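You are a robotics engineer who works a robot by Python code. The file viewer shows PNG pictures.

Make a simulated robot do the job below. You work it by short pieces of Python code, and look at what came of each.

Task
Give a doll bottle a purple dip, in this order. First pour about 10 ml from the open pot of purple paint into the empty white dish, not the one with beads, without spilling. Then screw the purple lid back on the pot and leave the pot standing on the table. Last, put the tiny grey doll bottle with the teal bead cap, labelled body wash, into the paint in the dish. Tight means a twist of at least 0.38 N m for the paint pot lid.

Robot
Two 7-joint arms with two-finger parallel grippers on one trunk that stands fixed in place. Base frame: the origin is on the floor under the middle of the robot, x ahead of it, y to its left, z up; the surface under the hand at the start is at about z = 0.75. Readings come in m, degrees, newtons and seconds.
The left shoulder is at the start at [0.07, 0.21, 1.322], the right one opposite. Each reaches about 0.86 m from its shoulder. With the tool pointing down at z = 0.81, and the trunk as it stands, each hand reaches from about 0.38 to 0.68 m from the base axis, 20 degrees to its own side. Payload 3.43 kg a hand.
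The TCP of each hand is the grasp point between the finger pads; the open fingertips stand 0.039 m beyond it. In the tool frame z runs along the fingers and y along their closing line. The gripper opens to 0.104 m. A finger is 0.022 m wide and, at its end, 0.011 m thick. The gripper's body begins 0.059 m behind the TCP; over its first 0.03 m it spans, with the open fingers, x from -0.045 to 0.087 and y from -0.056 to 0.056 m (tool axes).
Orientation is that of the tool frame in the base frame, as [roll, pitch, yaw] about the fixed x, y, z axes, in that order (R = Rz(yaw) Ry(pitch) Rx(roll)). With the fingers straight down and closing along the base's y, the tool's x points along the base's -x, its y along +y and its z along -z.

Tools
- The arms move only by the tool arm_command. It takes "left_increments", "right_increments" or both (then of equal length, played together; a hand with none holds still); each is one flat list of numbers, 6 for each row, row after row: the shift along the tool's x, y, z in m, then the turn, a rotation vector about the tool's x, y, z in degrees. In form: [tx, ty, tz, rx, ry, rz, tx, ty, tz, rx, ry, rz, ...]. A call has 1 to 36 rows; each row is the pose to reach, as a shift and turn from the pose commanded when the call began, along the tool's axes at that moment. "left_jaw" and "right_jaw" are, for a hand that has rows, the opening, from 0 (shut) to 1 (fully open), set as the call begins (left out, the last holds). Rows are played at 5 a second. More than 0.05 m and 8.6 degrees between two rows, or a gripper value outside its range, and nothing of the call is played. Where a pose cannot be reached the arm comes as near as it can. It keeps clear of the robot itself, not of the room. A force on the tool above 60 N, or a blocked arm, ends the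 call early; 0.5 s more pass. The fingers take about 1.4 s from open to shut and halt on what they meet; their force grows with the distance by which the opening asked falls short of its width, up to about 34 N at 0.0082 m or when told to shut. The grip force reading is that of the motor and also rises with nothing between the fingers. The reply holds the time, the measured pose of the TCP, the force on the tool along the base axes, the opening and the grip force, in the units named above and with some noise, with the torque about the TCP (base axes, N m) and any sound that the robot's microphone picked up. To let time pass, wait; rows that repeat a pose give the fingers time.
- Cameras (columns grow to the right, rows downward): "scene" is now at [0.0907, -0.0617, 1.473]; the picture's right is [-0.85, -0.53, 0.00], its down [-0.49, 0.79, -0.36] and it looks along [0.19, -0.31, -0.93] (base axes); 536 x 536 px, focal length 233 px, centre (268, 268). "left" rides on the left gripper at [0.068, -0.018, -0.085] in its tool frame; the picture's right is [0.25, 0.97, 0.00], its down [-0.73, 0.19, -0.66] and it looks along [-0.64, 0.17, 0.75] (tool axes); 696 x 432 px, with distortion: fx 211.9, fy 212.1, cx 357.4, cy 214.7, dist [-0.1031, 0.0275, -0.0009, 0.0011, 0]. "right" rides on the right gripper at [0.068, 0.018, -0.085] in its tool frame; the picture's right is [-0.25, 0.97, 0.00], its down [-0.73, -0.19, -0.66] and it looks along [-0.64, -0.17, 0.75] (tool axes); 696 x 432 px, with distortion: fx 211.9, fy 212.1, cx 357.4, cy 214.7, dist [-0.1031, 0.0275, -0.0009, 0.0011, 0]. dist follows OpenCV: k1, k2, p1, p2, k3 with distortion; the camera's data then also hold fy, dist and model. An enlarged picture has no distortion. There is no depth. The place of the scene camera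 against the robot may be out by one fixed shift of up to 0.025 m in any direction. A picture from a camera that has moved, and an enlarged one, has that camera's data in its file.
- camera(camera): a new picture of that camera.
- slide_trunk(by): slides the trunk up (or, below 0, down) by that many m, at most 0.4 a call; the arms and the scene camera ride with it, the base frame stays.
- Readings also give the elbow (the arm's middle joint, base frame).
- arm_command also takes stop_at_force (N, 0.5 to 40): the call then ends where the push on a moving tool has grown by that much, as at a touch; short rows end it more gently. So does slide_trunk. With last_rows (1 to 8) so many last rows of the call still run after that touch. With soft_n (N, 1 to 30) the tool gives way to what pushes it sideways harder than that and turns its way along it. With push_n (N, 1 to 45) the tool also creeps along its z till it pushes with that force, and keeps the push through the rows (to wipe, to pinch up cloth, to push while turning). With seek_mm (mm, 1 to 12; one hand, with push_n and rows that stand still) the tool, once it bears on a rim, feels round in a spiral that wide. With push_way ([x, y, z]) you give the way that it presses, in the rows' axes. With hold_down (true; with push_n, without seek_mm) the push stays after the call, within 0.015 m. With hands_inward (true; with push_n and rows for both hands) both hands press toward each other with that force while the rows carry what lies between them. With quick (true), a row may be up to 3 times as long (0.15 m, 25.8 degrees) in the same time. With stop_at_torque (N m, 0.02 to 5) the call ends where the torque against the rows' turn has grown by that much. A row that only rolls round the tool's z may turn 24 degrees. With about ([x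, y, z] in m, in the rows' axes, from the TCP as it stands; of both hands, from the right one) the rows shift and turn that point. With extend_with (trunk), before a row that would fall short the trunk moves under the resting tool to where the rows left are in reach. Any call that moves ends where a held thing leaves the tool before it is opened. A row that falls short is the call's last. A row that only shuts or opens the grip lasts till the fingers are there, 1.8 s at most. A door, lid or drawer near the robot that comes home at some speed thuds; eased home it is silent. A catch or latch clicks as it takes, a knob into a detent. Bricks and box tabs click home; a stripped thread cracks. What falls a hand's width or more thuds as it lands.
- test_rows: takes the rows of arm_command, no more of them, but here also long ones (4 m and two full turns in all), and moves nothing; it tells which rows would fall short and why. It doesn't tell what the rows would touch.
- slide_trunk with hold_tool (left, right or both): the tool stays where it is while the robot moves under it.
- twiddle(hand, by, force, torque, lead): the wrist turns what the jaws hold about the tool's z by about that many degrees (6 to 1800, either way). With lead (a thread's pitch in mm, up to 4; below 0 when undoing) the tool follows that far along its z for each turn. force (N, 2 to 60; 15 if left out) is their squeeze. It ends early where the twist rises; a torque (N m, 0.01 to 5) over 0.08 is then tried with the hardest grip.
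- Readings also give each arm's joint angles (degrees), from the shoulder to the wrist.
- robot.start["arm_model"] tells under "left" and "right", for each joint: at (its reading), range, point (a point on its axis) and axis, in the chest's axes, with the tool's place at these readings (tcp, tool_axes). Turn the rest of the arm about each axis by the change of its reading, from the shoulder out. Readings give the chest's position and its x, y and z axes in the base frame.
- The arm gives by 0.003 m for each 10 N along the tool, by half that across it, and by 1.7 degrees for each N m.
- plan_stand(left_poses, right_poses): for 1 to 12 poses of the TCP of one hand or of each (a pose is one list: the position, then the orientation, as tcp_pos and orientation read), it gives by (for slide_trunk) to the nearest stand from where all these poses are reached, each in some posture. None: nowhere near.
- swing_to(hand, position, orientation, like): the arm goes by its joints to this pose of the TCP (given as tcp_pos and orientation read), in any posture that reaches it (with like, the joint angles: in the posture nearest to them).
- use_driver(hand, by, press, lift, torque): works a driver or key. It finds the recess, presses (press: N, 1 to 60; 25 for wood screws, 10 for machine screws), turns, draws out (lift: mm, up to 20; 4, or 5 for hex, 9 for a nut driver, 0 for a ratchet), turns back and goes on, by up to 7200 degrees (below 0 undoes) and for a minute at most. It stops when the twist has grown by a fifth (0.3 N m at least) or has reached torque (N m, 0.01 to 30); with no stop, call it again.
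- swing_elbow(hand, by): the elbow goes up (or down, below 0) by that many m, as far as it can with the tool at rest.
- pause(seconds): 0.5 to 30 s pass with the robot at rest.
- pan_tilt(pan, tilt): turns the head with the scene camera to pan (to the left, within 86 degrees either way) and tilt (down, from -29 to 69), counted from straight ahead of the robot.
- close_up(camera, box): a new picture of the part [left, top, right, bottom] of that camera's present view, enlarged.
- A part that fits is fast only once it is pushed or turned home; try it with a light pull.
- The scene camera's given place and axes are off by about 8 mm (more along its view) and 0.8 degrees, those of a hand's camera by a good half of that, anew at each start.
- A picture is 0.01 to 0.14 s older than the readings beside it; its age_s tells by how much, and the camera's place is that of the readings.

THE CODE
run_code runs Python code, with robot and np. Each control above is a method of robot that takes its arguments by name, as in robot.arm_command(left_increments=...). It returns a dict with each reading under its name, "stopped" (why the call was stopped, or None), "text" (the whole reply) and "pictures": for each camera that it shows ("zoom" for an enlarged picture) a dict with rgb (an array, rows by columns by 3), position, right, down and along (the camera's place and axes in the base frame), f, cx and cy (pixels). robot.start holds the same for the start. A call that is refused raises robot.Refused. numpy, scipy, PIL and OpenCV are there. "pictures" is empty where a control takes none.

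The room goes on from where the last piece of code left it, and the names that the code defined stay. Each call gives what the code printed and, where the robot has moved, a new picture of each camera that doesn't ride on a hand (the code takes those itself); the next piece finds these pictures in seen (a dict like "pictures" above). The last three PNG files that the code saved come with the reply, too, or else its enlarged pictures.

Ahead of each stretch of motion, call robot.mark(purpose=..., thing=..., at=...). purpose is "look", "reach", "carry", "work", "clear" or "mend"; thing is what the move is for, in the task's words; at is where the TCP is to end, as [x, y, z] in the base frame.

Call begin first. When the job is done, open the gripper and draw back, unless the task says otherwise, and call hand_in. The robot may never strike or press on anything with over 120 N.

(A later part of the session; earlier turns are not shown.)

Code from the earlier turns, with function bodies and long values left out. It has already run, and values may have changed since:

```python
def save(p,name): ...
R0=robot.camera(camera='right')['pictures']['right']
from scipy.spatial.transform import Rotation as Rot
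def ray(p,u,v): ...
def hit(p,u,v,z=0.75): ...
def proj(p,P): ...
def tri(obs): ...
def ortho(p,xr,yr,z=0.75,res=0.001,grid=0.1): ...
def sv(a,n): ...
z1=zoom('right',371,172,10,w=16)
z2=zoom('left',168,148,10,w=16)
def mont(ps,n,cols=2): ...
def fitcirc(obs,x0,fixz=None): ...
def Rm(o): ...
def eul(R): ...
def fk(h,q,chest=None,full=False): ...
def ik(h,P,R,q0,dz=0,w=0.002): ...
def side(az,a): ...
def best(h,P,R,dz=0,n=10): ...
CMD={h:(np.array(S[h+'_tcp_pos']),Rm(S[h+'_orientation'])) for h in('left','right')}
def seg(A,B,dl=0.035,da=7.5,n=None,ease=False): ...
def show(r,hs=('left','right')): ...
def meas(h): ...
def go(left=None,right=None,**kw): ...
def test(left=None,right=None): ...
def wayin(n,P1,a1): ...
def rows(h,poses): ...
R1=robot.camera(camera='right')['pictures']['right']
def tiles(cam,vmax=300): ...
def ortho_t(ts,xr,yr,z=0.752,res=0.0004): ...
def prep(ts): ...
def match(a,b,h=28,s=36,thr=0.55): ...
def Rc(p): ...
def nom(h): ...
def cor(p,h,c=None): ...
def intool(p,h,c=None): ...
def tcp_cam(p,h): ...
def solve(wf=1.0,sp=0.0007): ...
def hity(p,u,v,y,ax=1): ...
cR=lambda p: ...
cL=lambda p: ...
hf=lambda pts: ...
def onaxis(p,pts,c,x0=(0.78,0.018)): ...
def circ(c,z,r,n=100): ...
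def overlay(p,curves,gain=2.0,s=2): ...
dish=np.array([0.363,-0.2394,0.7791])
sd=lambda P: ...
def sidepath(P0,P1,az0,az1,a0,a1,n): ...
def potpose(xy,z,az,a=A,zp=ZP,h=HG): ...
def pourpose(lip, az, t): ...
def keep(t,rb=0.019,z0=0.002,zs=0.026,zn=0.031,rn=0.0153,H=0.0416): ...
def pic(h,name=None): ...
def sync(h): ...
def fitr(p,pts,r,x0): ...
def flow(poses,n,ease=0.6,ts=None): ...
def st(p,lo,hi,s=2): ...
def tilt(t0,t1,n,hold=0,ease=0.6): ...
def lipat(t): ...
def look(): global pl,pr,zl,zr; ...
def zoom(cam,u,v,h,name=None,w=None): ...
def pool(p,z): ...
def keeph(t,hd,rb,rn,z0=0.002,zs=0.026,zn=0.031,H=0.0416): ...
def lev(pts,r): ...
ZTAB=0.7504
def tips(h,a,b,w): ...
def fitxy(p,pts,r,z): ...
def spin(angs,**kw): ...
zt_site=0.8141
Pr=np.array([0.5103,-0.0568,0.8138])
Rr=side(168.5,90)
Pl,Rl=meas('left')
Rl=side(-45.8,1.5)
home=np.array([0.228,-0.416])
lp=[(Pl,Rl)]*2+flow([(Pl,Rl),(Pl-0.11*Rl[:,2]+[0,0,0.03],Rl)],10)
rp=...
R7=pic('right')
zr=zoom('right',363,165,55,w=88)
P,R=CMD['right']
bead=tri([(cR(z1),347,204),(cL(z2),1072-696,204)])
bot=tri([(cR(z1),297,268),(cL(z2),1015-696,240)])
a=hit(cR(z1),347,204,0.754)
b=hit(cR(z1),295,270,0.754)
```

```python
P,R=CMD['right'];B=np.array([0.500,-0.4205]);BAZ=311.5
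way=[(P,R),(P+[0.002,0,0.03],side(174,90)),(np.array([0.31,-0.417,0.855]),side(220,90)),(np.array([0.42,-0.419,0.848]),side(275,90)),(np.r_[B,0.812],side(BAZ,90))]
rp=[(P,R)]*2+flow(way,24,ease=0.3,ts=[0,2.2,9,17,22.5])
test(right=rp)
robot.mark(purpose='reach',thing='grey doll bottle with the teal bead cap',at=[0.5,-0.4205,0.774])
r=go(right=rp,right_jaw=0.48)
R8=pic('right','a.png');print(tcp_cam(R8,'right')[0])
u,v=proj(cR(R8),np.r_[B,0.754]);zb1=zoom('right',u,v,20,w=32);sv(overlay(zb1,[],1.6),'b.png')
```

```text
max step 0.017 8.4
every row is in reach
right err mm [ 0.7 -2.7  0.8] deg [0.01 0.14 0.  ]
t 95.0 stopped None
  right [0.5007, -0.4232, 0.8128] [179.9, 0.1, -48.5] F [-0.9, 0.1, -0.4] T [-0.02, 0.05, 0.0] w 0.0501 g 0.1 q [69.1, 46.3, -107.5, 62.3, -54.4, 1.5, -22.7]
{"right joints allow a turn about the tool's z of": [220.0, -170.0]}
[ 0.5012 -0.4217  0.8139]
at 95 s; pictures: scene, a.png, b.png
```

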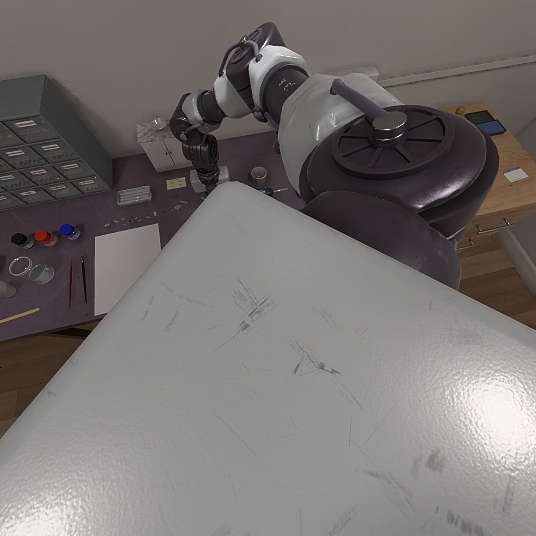

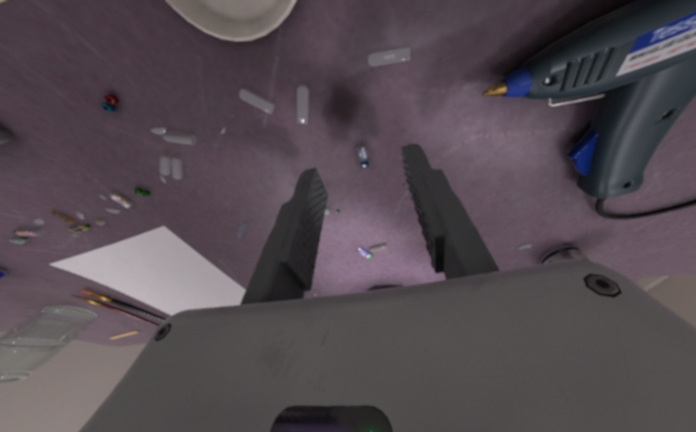

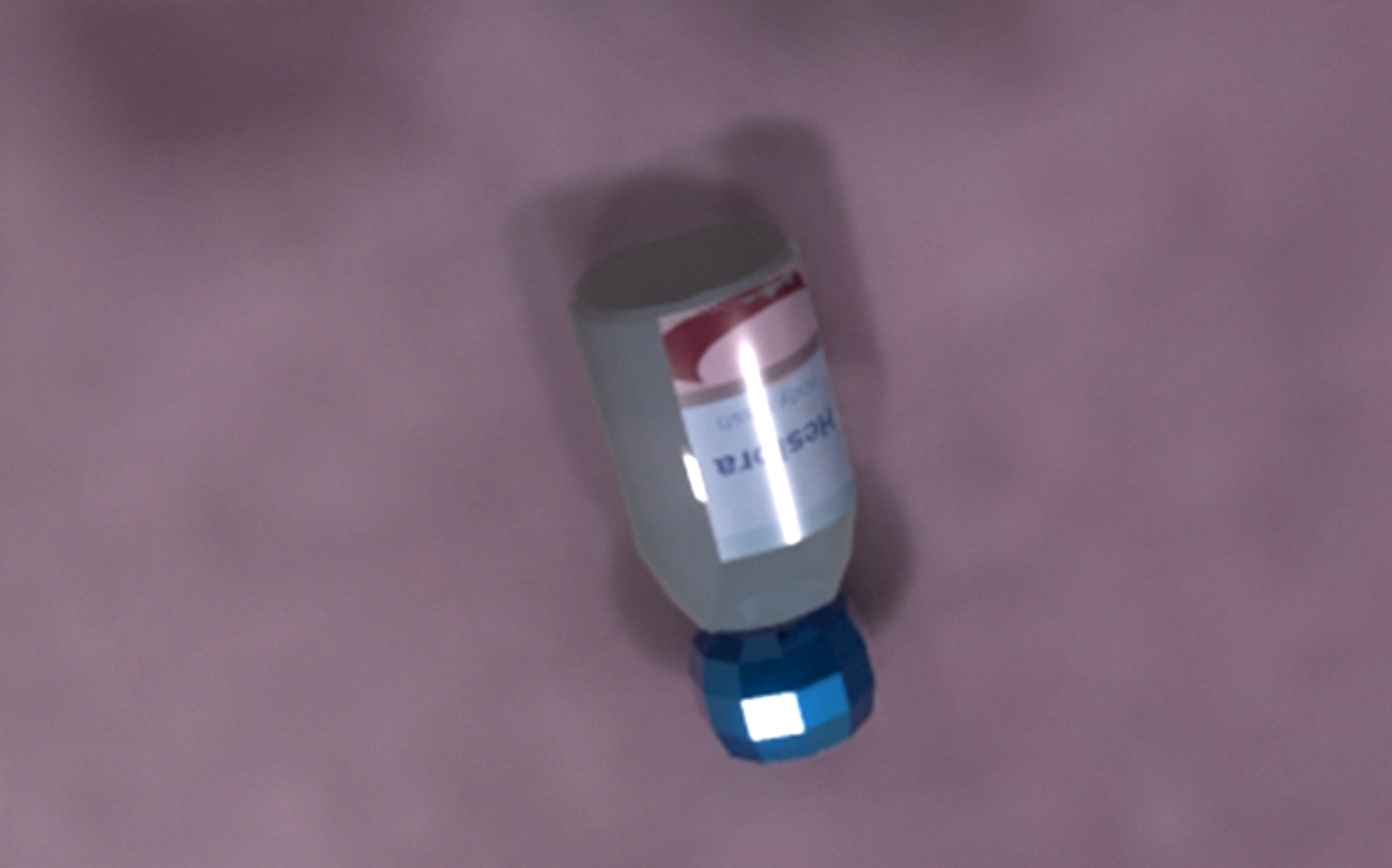

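```python
zt=0.8135-ZTAB-0.0037
pt=intool(zb1,'right')
l1,l2,r1,r2,cap,bt=[hit(pt,u,v,zt) for u,v in hf([(570,305),(638,550),(798,255),(857,500),(783,685),(683,268)])]
print('dia',np.linalg.norm(l1-r1),np.linalg.norm(l2-r2),'len',np.linalg.norm(cap-bt))
c=(l1+l2+r1+r2)/4;ax=(l1-l2)+(r1-r2);ang=np.degrees(np.arctan2(ax[1],ax[0]));print(c,ang,np.degrees(np.arctan2(*(bt-cap)[1::-1])))
P,R=CMD['right'];Rb=R@Rot.from_euler('z',ang,degrees=True).as_matrix()
Pb=P+R@np.array([c[0]-0.001,c[1],0])-[0,0,0.8135-0.7775]
r=go(right=flow([(P,R),(Pb,Rb)],6),right_jaw=0.15)
R9=pic('right');print(tcp_cam(R9,'right')[0])
zb2=zoom('right',362,178,30,w=48);sv(overlay(zb2,[],1.8),'b.png')
u,v=proj(cL(pic('left')),np.r_[B,0.755]);zoom('left',u,v,10,'a.png',w=16)
```

```text
dia 0.007766450604662789 0.007761211062916618 len 0.015640179950097935
[0.0006 0.0007 0.0594] 0.36927426978989975 1.3648644890230897
max step 0.009 0.1
right err mm [ 1.4 -1.3  0.5] deg [-0.21  0.09 -0.23]
t 97.1 stopped None
  right [0.5006, -0.4219, 0.7765] [179.8, -0.1, -49.1] F [-0.3, -0.1, 0.3] T [0.01, 0.01, -0.01] w 0.0161 g 0.0 q [64.6, 42.5, -107.9, 54.9, -50.5, 3.0, -24.2]
{"right joints allow a turn about the tool's z of": [360.0, -170.0]}
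[ 0.5004 -0.4212  0.7783]
at 97 s; pictures: scene, b.png, a.png
```

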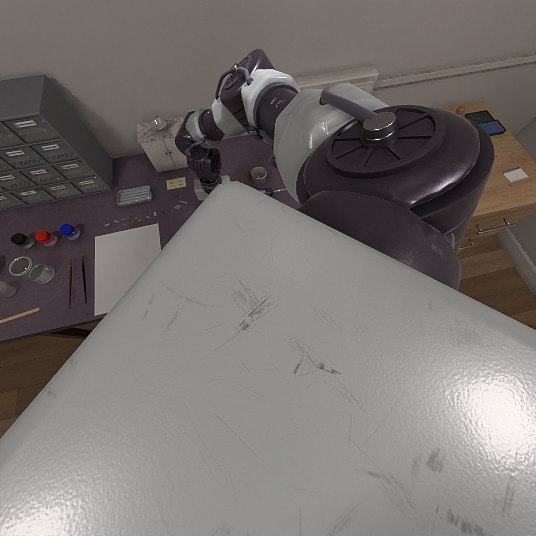

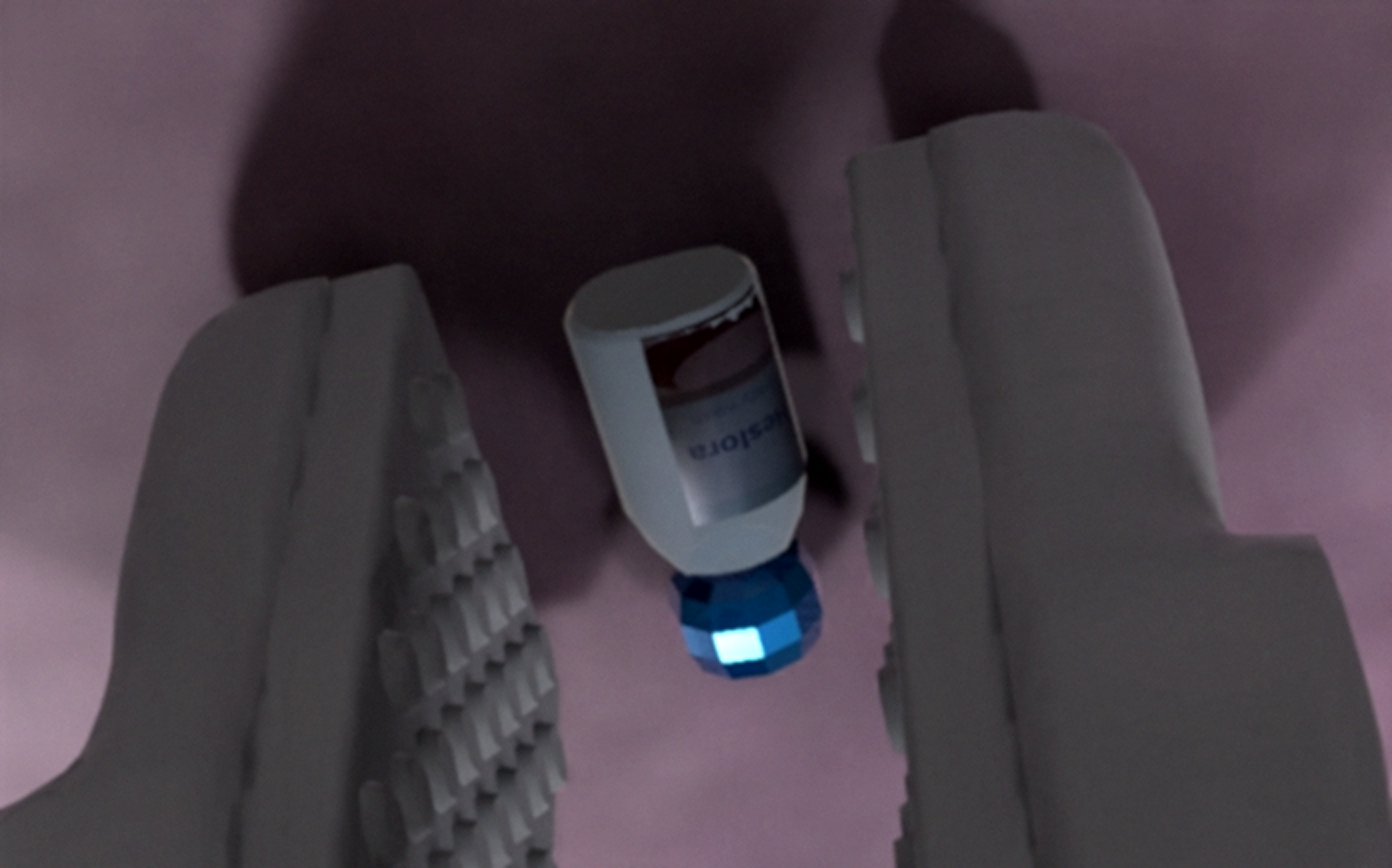

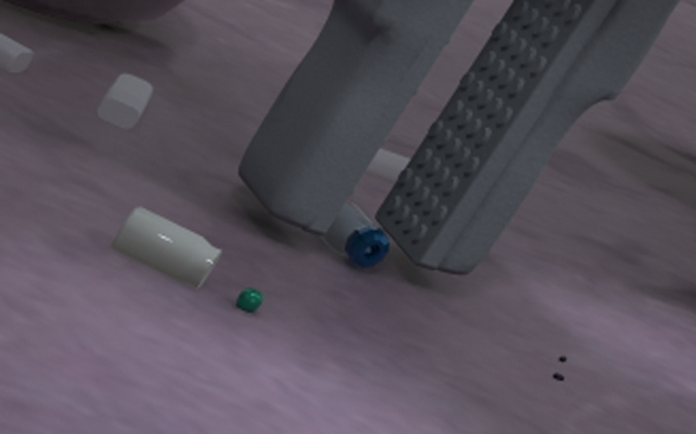

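```python
tips('right',(zb2,hf([(410,263)])[0]),(zb2,hf([(848,158)])[0]),0.0161)
P,R=CMD['right'];P=P+0.0005*R[:,1]
r=go(right=[(P-[0,0,z],R) for z in(0.0015,0.0025,0.0031,0.0036,0.0041,0.0046,0.0051,0.0056)],stop_at_force=2.0)
r=go(right=[CMD['right']],right_jaw=0.035)
zb3=zoom('right',362,178,30,w=48);sv(overlay(zb3,[],1.8),'b.png')
zoom('left',u,v,10,'a.png',w=16);print(tcp_cam(pic('right'),'right')[0])
```

```text
w 0.0161 z by width 0.0187 [ 0.011  -0.0086  0.0232] [0.011  0.009  0.0231]
right err mm [ 1.6 -1.8  3.2] deg [-0.21  0.09 -0.23]
CMD reset
t 99.0 stopped stopped in row 6 (right hand): the force on the tool changed by as much as was asked; the commanded pose now lies on the row's line, as far along as the tool got
  right [0.5005, -0.4228, 0.7736] [179.8, -0.1, -49.1] F [-0.8, 0.1, 1.4] T [-0.02, -0.01, 0.02] w 0.0154 g 0.1 q [64.1, 42.2, -107.9, 54.1, -50.1, 3.4, -24.5]
{"right joints allow a turn about the tool's z of": [360.0, -170.0], 'stopped in row 6 (right hand)': "the force on the tool changed by as much as was asked; the commanded pose now lies on the row's line, as far along as the tool got"}
right err mm [ 0.   0.3 -0.4] deg [0.08 0.07 0.  ]
t 99.5 stopped None
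  right [0.5005, -0.4225, 0.7732] [179.8, 0.0, -49.1] F [-0.2, -0.1, 0.9] T [-0.01, 0.02, 0.03] w 0.0083 g 11.5 q [64.1, 42.3, -107.9, 54.3, -50.1, 3.3, -24.4]
{'left_mean force': [-0.11, 0.43, 0.12], 'right_mean force': [-0.08, 0.17, 0.42], "right joints allow a turn about the tool's z of": [360.0, -170.0]}
[ 0.4985 -0.4221  0.7744]
at 100 s; pictures: scene, b.png, a.png
```

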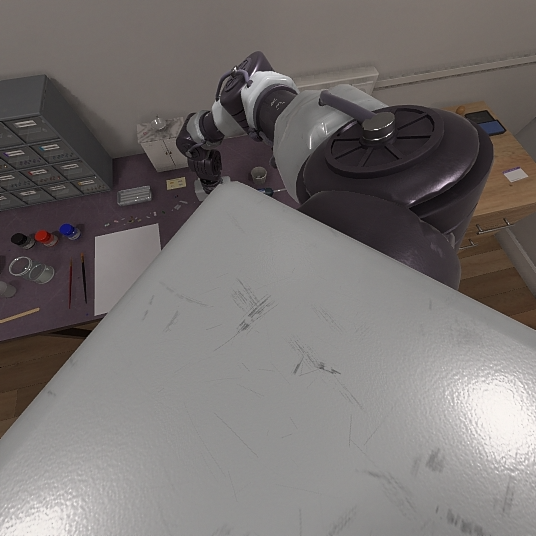

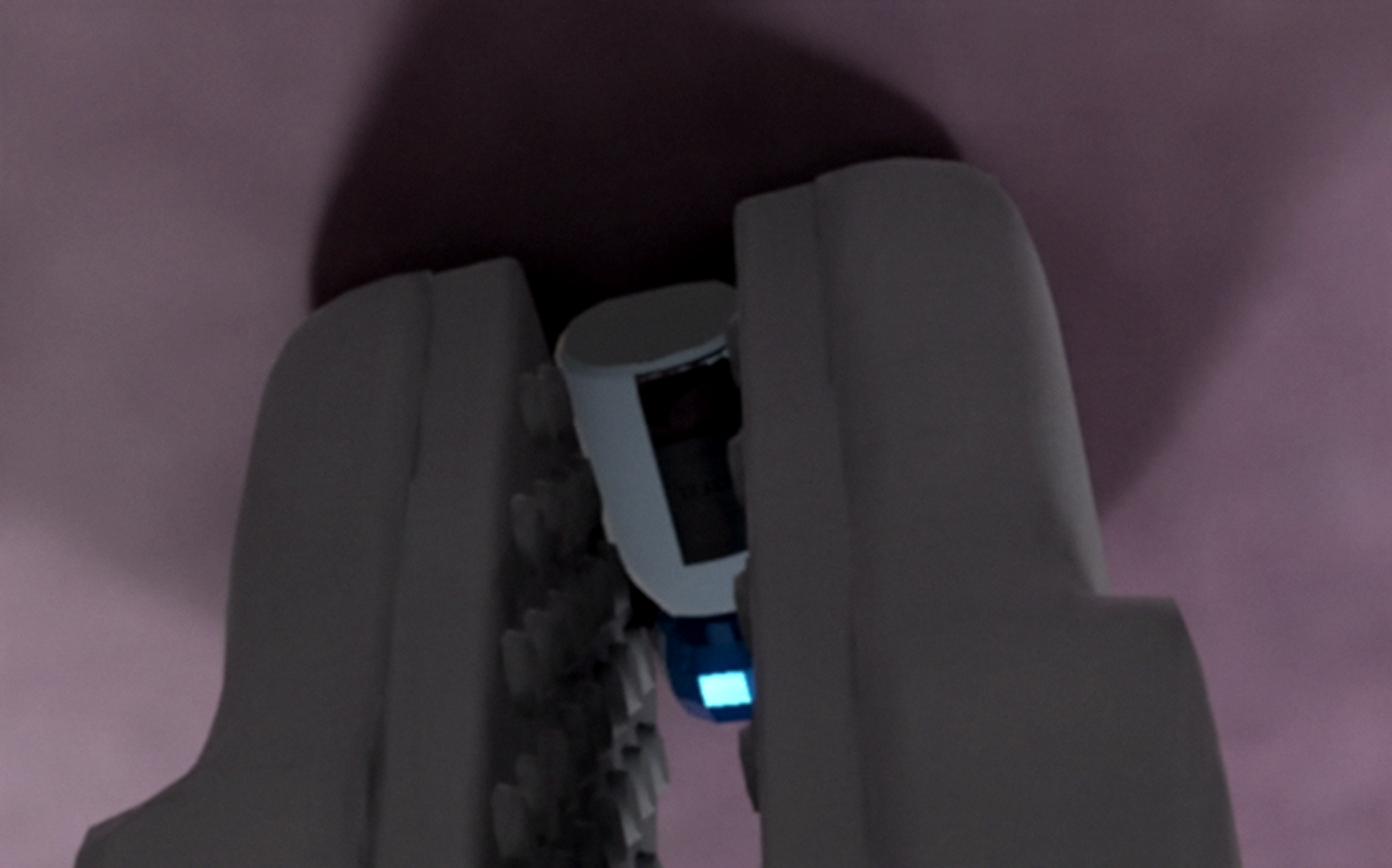

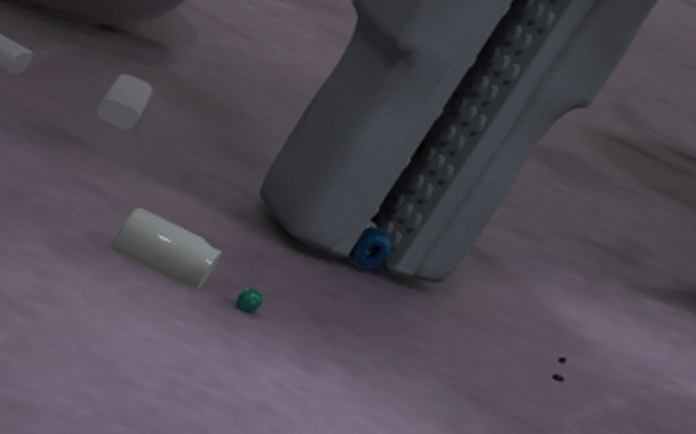

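```python
P,R=CMD['right'];D=np.array([0.3625,-0.2403])
rp=flow([(P,R),(P+[-0.003,0.004,0.028],R),(np.r_[(P[:2]+D)/2,0.828],R),(np.r_[D+[0.006,-0.008],0.82],R),(np.r_[D,0.7862],R)],17,ease=0.6,ts=[0,2,6,10,13])
test(right=rp)
robot.mark(purpose='carry',thing='grey doll bottle with the teal bead cap',at=[0.3625,-0.2403,0.786])
r=go(right=rp)
R10=pic('right');print(tcp_cam(R10,'right')[0])
zr=zoom('right',362,180,80,w=128);sv(overlay(zr,[],1.5),'a.png')
u,v=proj(cL(pic('left')),dish);zoom('left',u,v,30,'b.png',w=48)
```

```text
max step 0.039 0.0
every row is in reach
right err mm [-3.3  0.1  1.2] deg [ 0.34 -0.24  0.1 ]
t 103.2 stopped None
  right [0.3592, -0.2402, 0.7874] [-179.8, 0.0, -49.0] F [-0.6, -0.4, -0.2] T [0.0, 0.01, 0.0] w 0.0083 g 29.2 q [58.9, 43.8, -105.2, 103.6, -57.3, -29.9, 13.0]
{"right joints allow a turn about the tool's z of": [170.0, -200.0]}
[ 0.3596 -0.2407  0.7884]
at 103 s; pictures: scene, a.png, b.png
```

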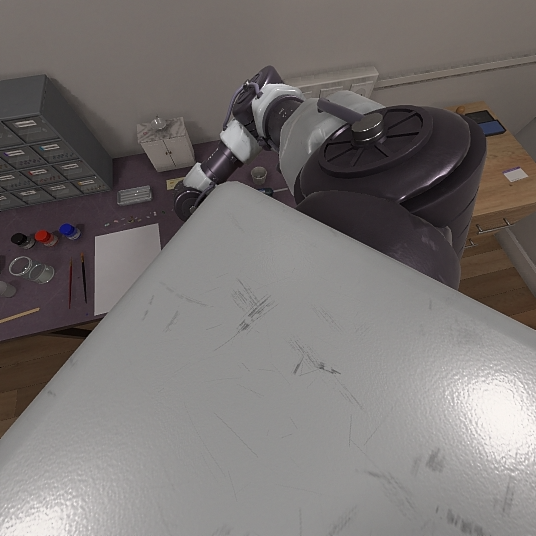

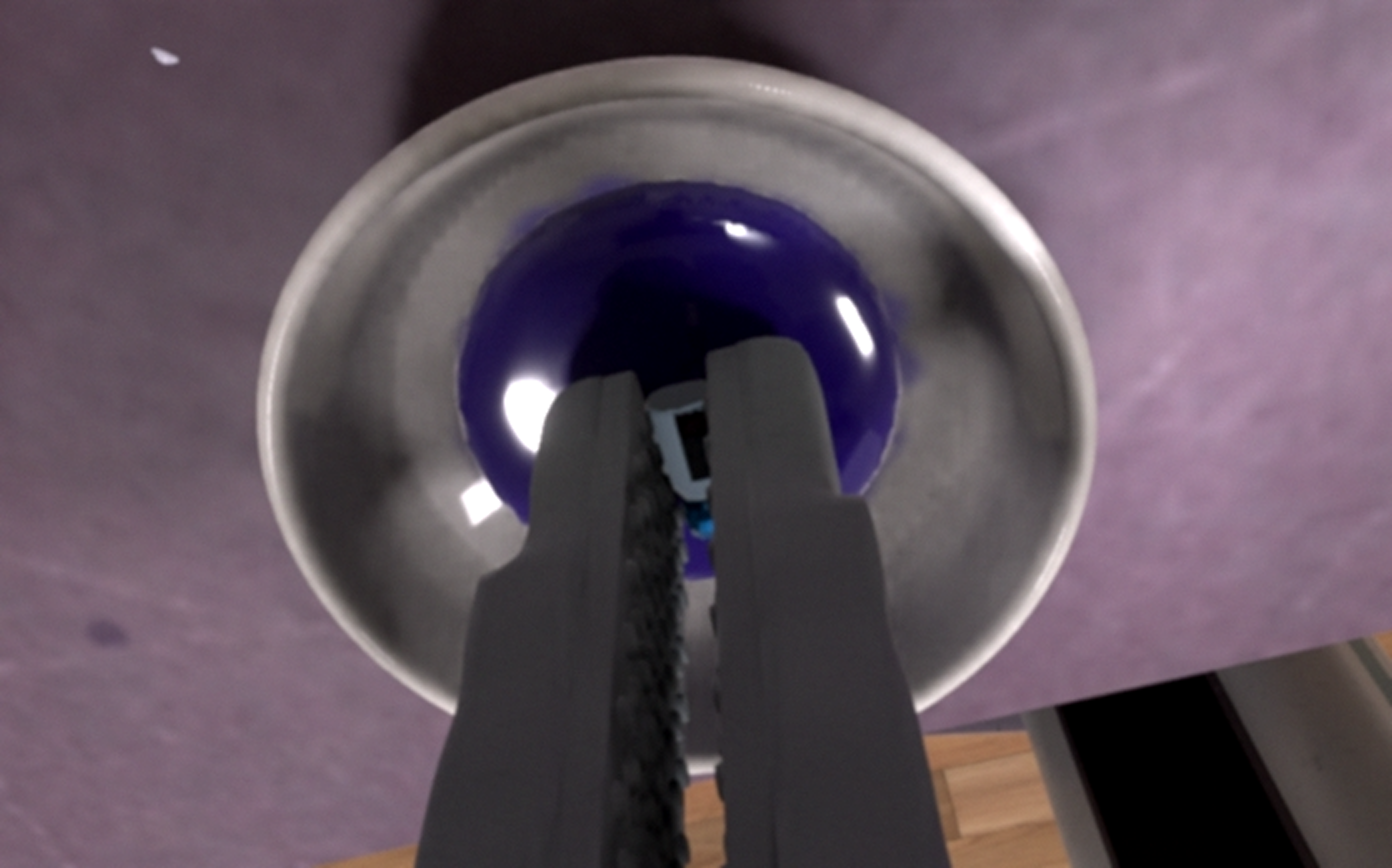

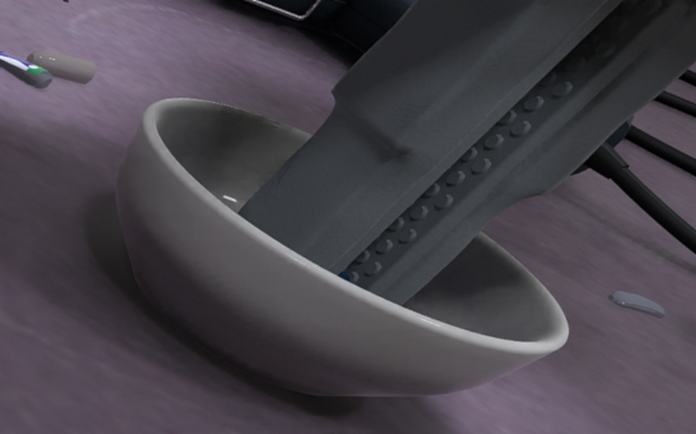

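```python
c=fitr(cR(zr),hf([(690,55),(257,415),(1097,425),(400,147),(980,165),(350,635),(1010,640)]),0.0425,[0.363,-0.24,0.779]);print(c)
print('pool edge',onaxis(cR(zr),hf([(690,181),(458,380),(899,385),(540,222),(830,235),(495,495),(875,478),(700,579)]),c[0][:2]))
P,R=CMD['right'];P=P+[0.002,0,-0.0025]
r=go(right=[(P,R)])
robot.mark(purpose='clear',thing='grey doll bottle in the paint',at=[float(P[0]),float(P[1]),float(P[2]+0.12)])
r=go(right=[(P,R)]*2+flow([(P,R),(P+[0,0,0.12],R)],10,ease=0.8),right_jaw=0.19)
R11=pic('right','a.png');u,v=proj(cR(R11),np.r_[D,0.76]);zr=zoom('right',u,v,45,w=72);sv(overlay(zr,[],1.3),'b.png')
Lp=pic('left');u,v=proj(cL(Lp),np.r_[0.225,-0.415,0.775]);zl=zoom('left',u,v,20,w=32);mont([Lp,zl],'c.png')
```

```text
(array([ 0.3618, -0.2409,  0.7798]), np.float64(0.0001804904262152898))
pool edge (array([0.0096, 0.0261]), np.float64(0.00019273960205704922))
right err mm [-1.9  0.9 -0. ] deg [ 0.34 -0.24  0.1 ]
t 104.1 stopped None
  right [0.3626, -0.2394, 0.7837] [-179.8, 0.0, -49.0] F [-0.9, 0.0, 0.7] T [-0.02, 0.02, 0.03] w 0.0083 g 29.2 q [58.7, 43.5, -105.1, 102.6, -56.8, -29.7, 12.3]
{"right joints allow a turn about the tool's z of": [170.0, -200.0]}
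max step 0.021 0.0
right err mm [-3.   0.8  1.5] deg [ 0.4  -0.31  0.1 ]
t 107.3 stopped None
  right [0.3615, -0.2395, 0.9052] [-179.7, 0.0, -49.0] F [-0.1, 0.0, 0.4] T [0.02, 0.03, 0.03] w 0.0197 g 0.0 q [76.1, 47.3, -106.7, 122.5, -71.5, -22.6, 32.1]
{"right joints allow a turn about the tool's z of": [140.0, -200.0]}
c.png tile 696 434
at 107 s; pictures: scene, a.png, b.png, c.png
```

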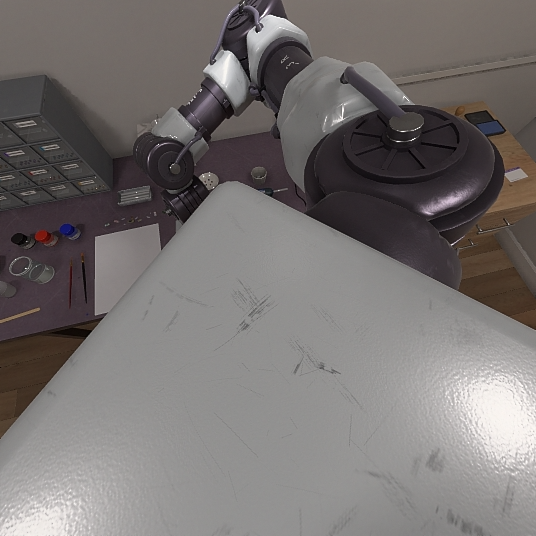

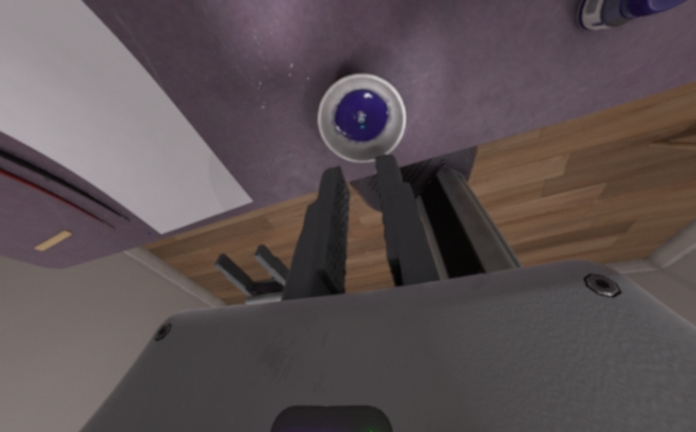

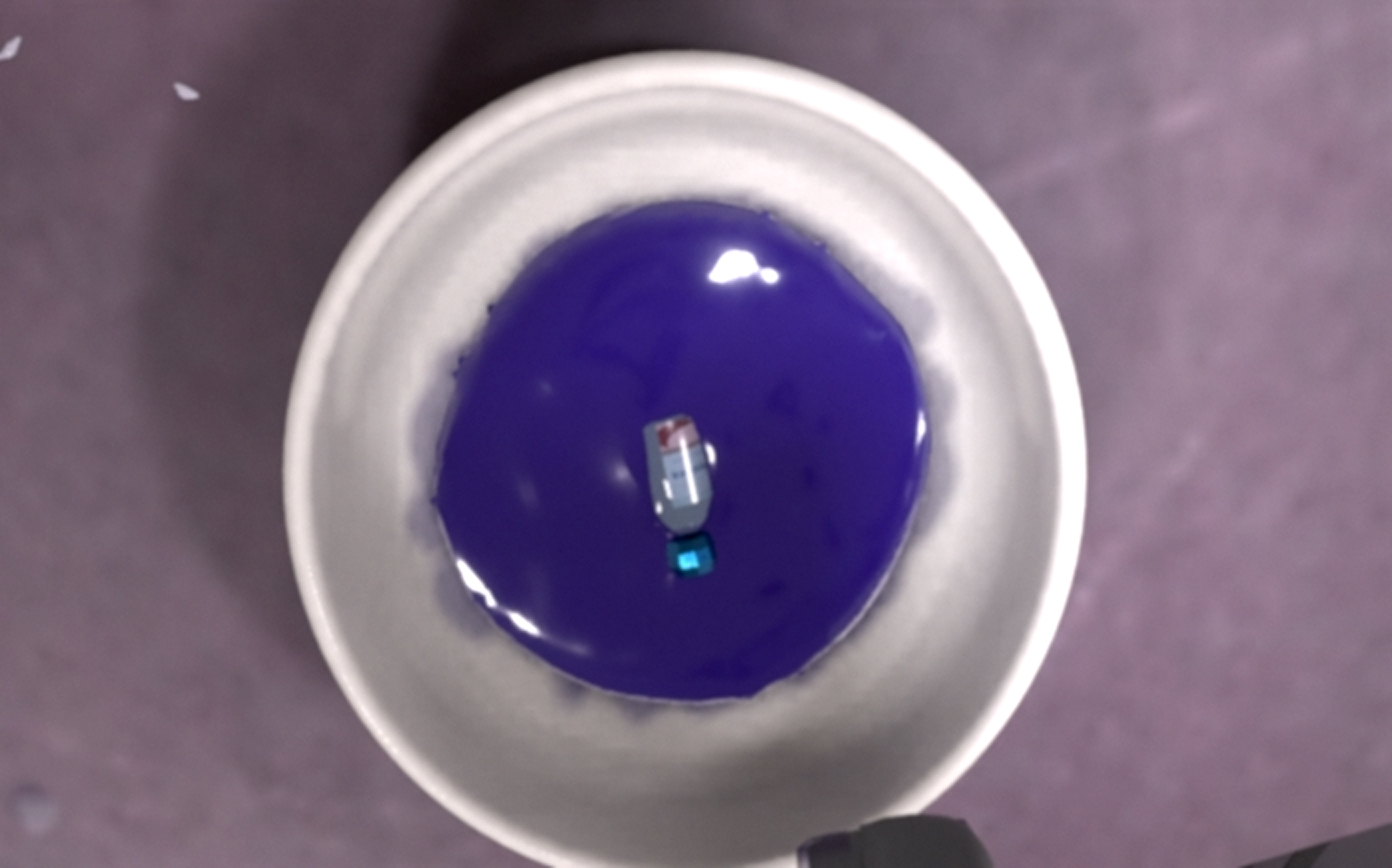

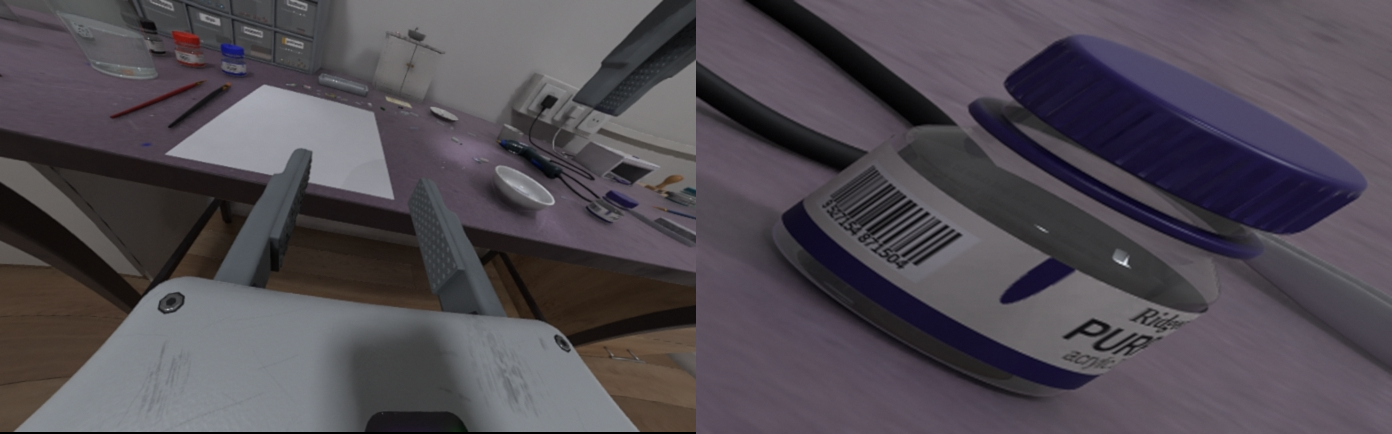

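```python
P,R=CMD['right']
robot.mark(purpose='clear',thing='dish with paint and doll bottle',at=list(map(float,P+[0,0,0.04])))
r=go(right=flow([(P,R),(P+[0,0,0.04],R)],6),right_jaw=1.0)
R12=pic('right');u,v=proj(cR(R12),np.r_[D,0.76]);zr=zoom('right',u,v,40,w=64);mont([R12,zr],'a.png')
```

```text
max step 0.01 0.0
right err mm [-2.3  0.3  0.1] deg [ 0.41 -0.17 -0.  ]
t 108.9 stopped None
  right [0.3622, -0.24, 0.9438] [-179.8, 0.1, -49.1] F [-0.3, -0.6, 0.1] T [0.02, -0.01, -0.01] w 0.1033 g 0.0 q [87.1, 46.8, -113.5, 127.9, -70.2, -17.2, 37.6]
{"right joints allow a turn about the tool's z of": [130.0, -210.0]}
a.png tile 696 434
at 109 s; pictures: scene, a.png
```

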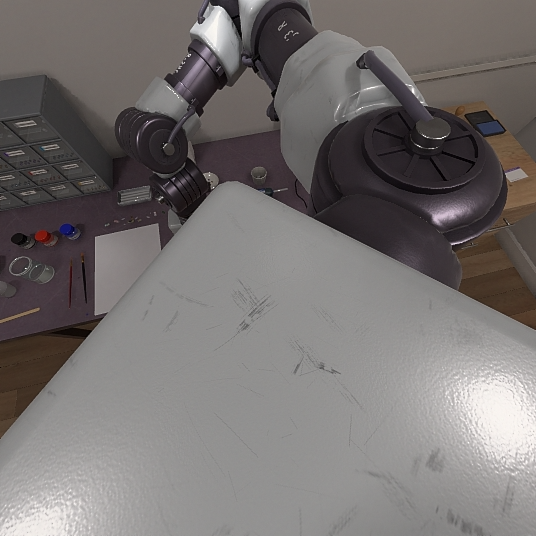

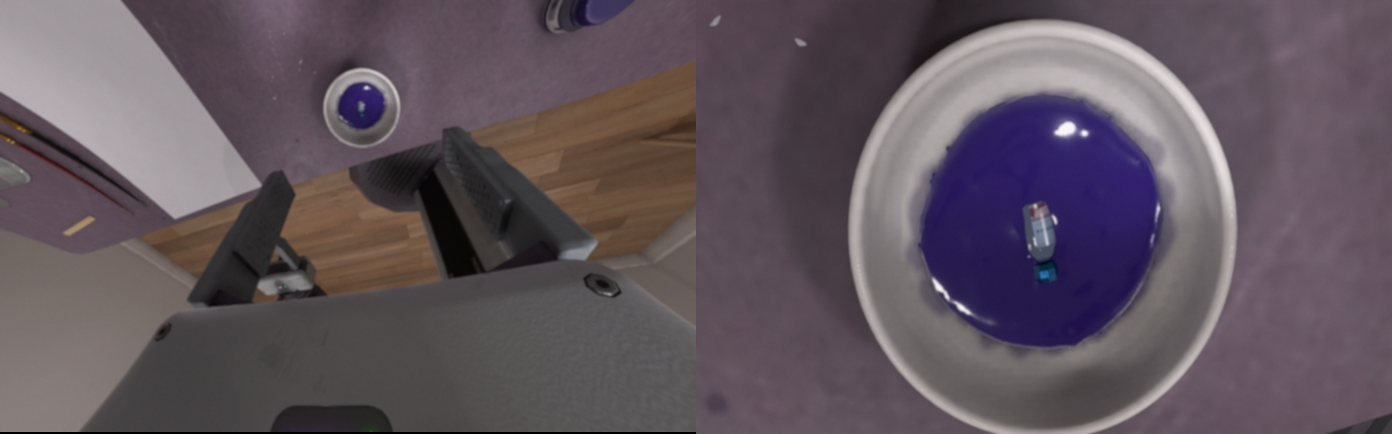

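Request:
hand_in()

```text
Handed in.
```

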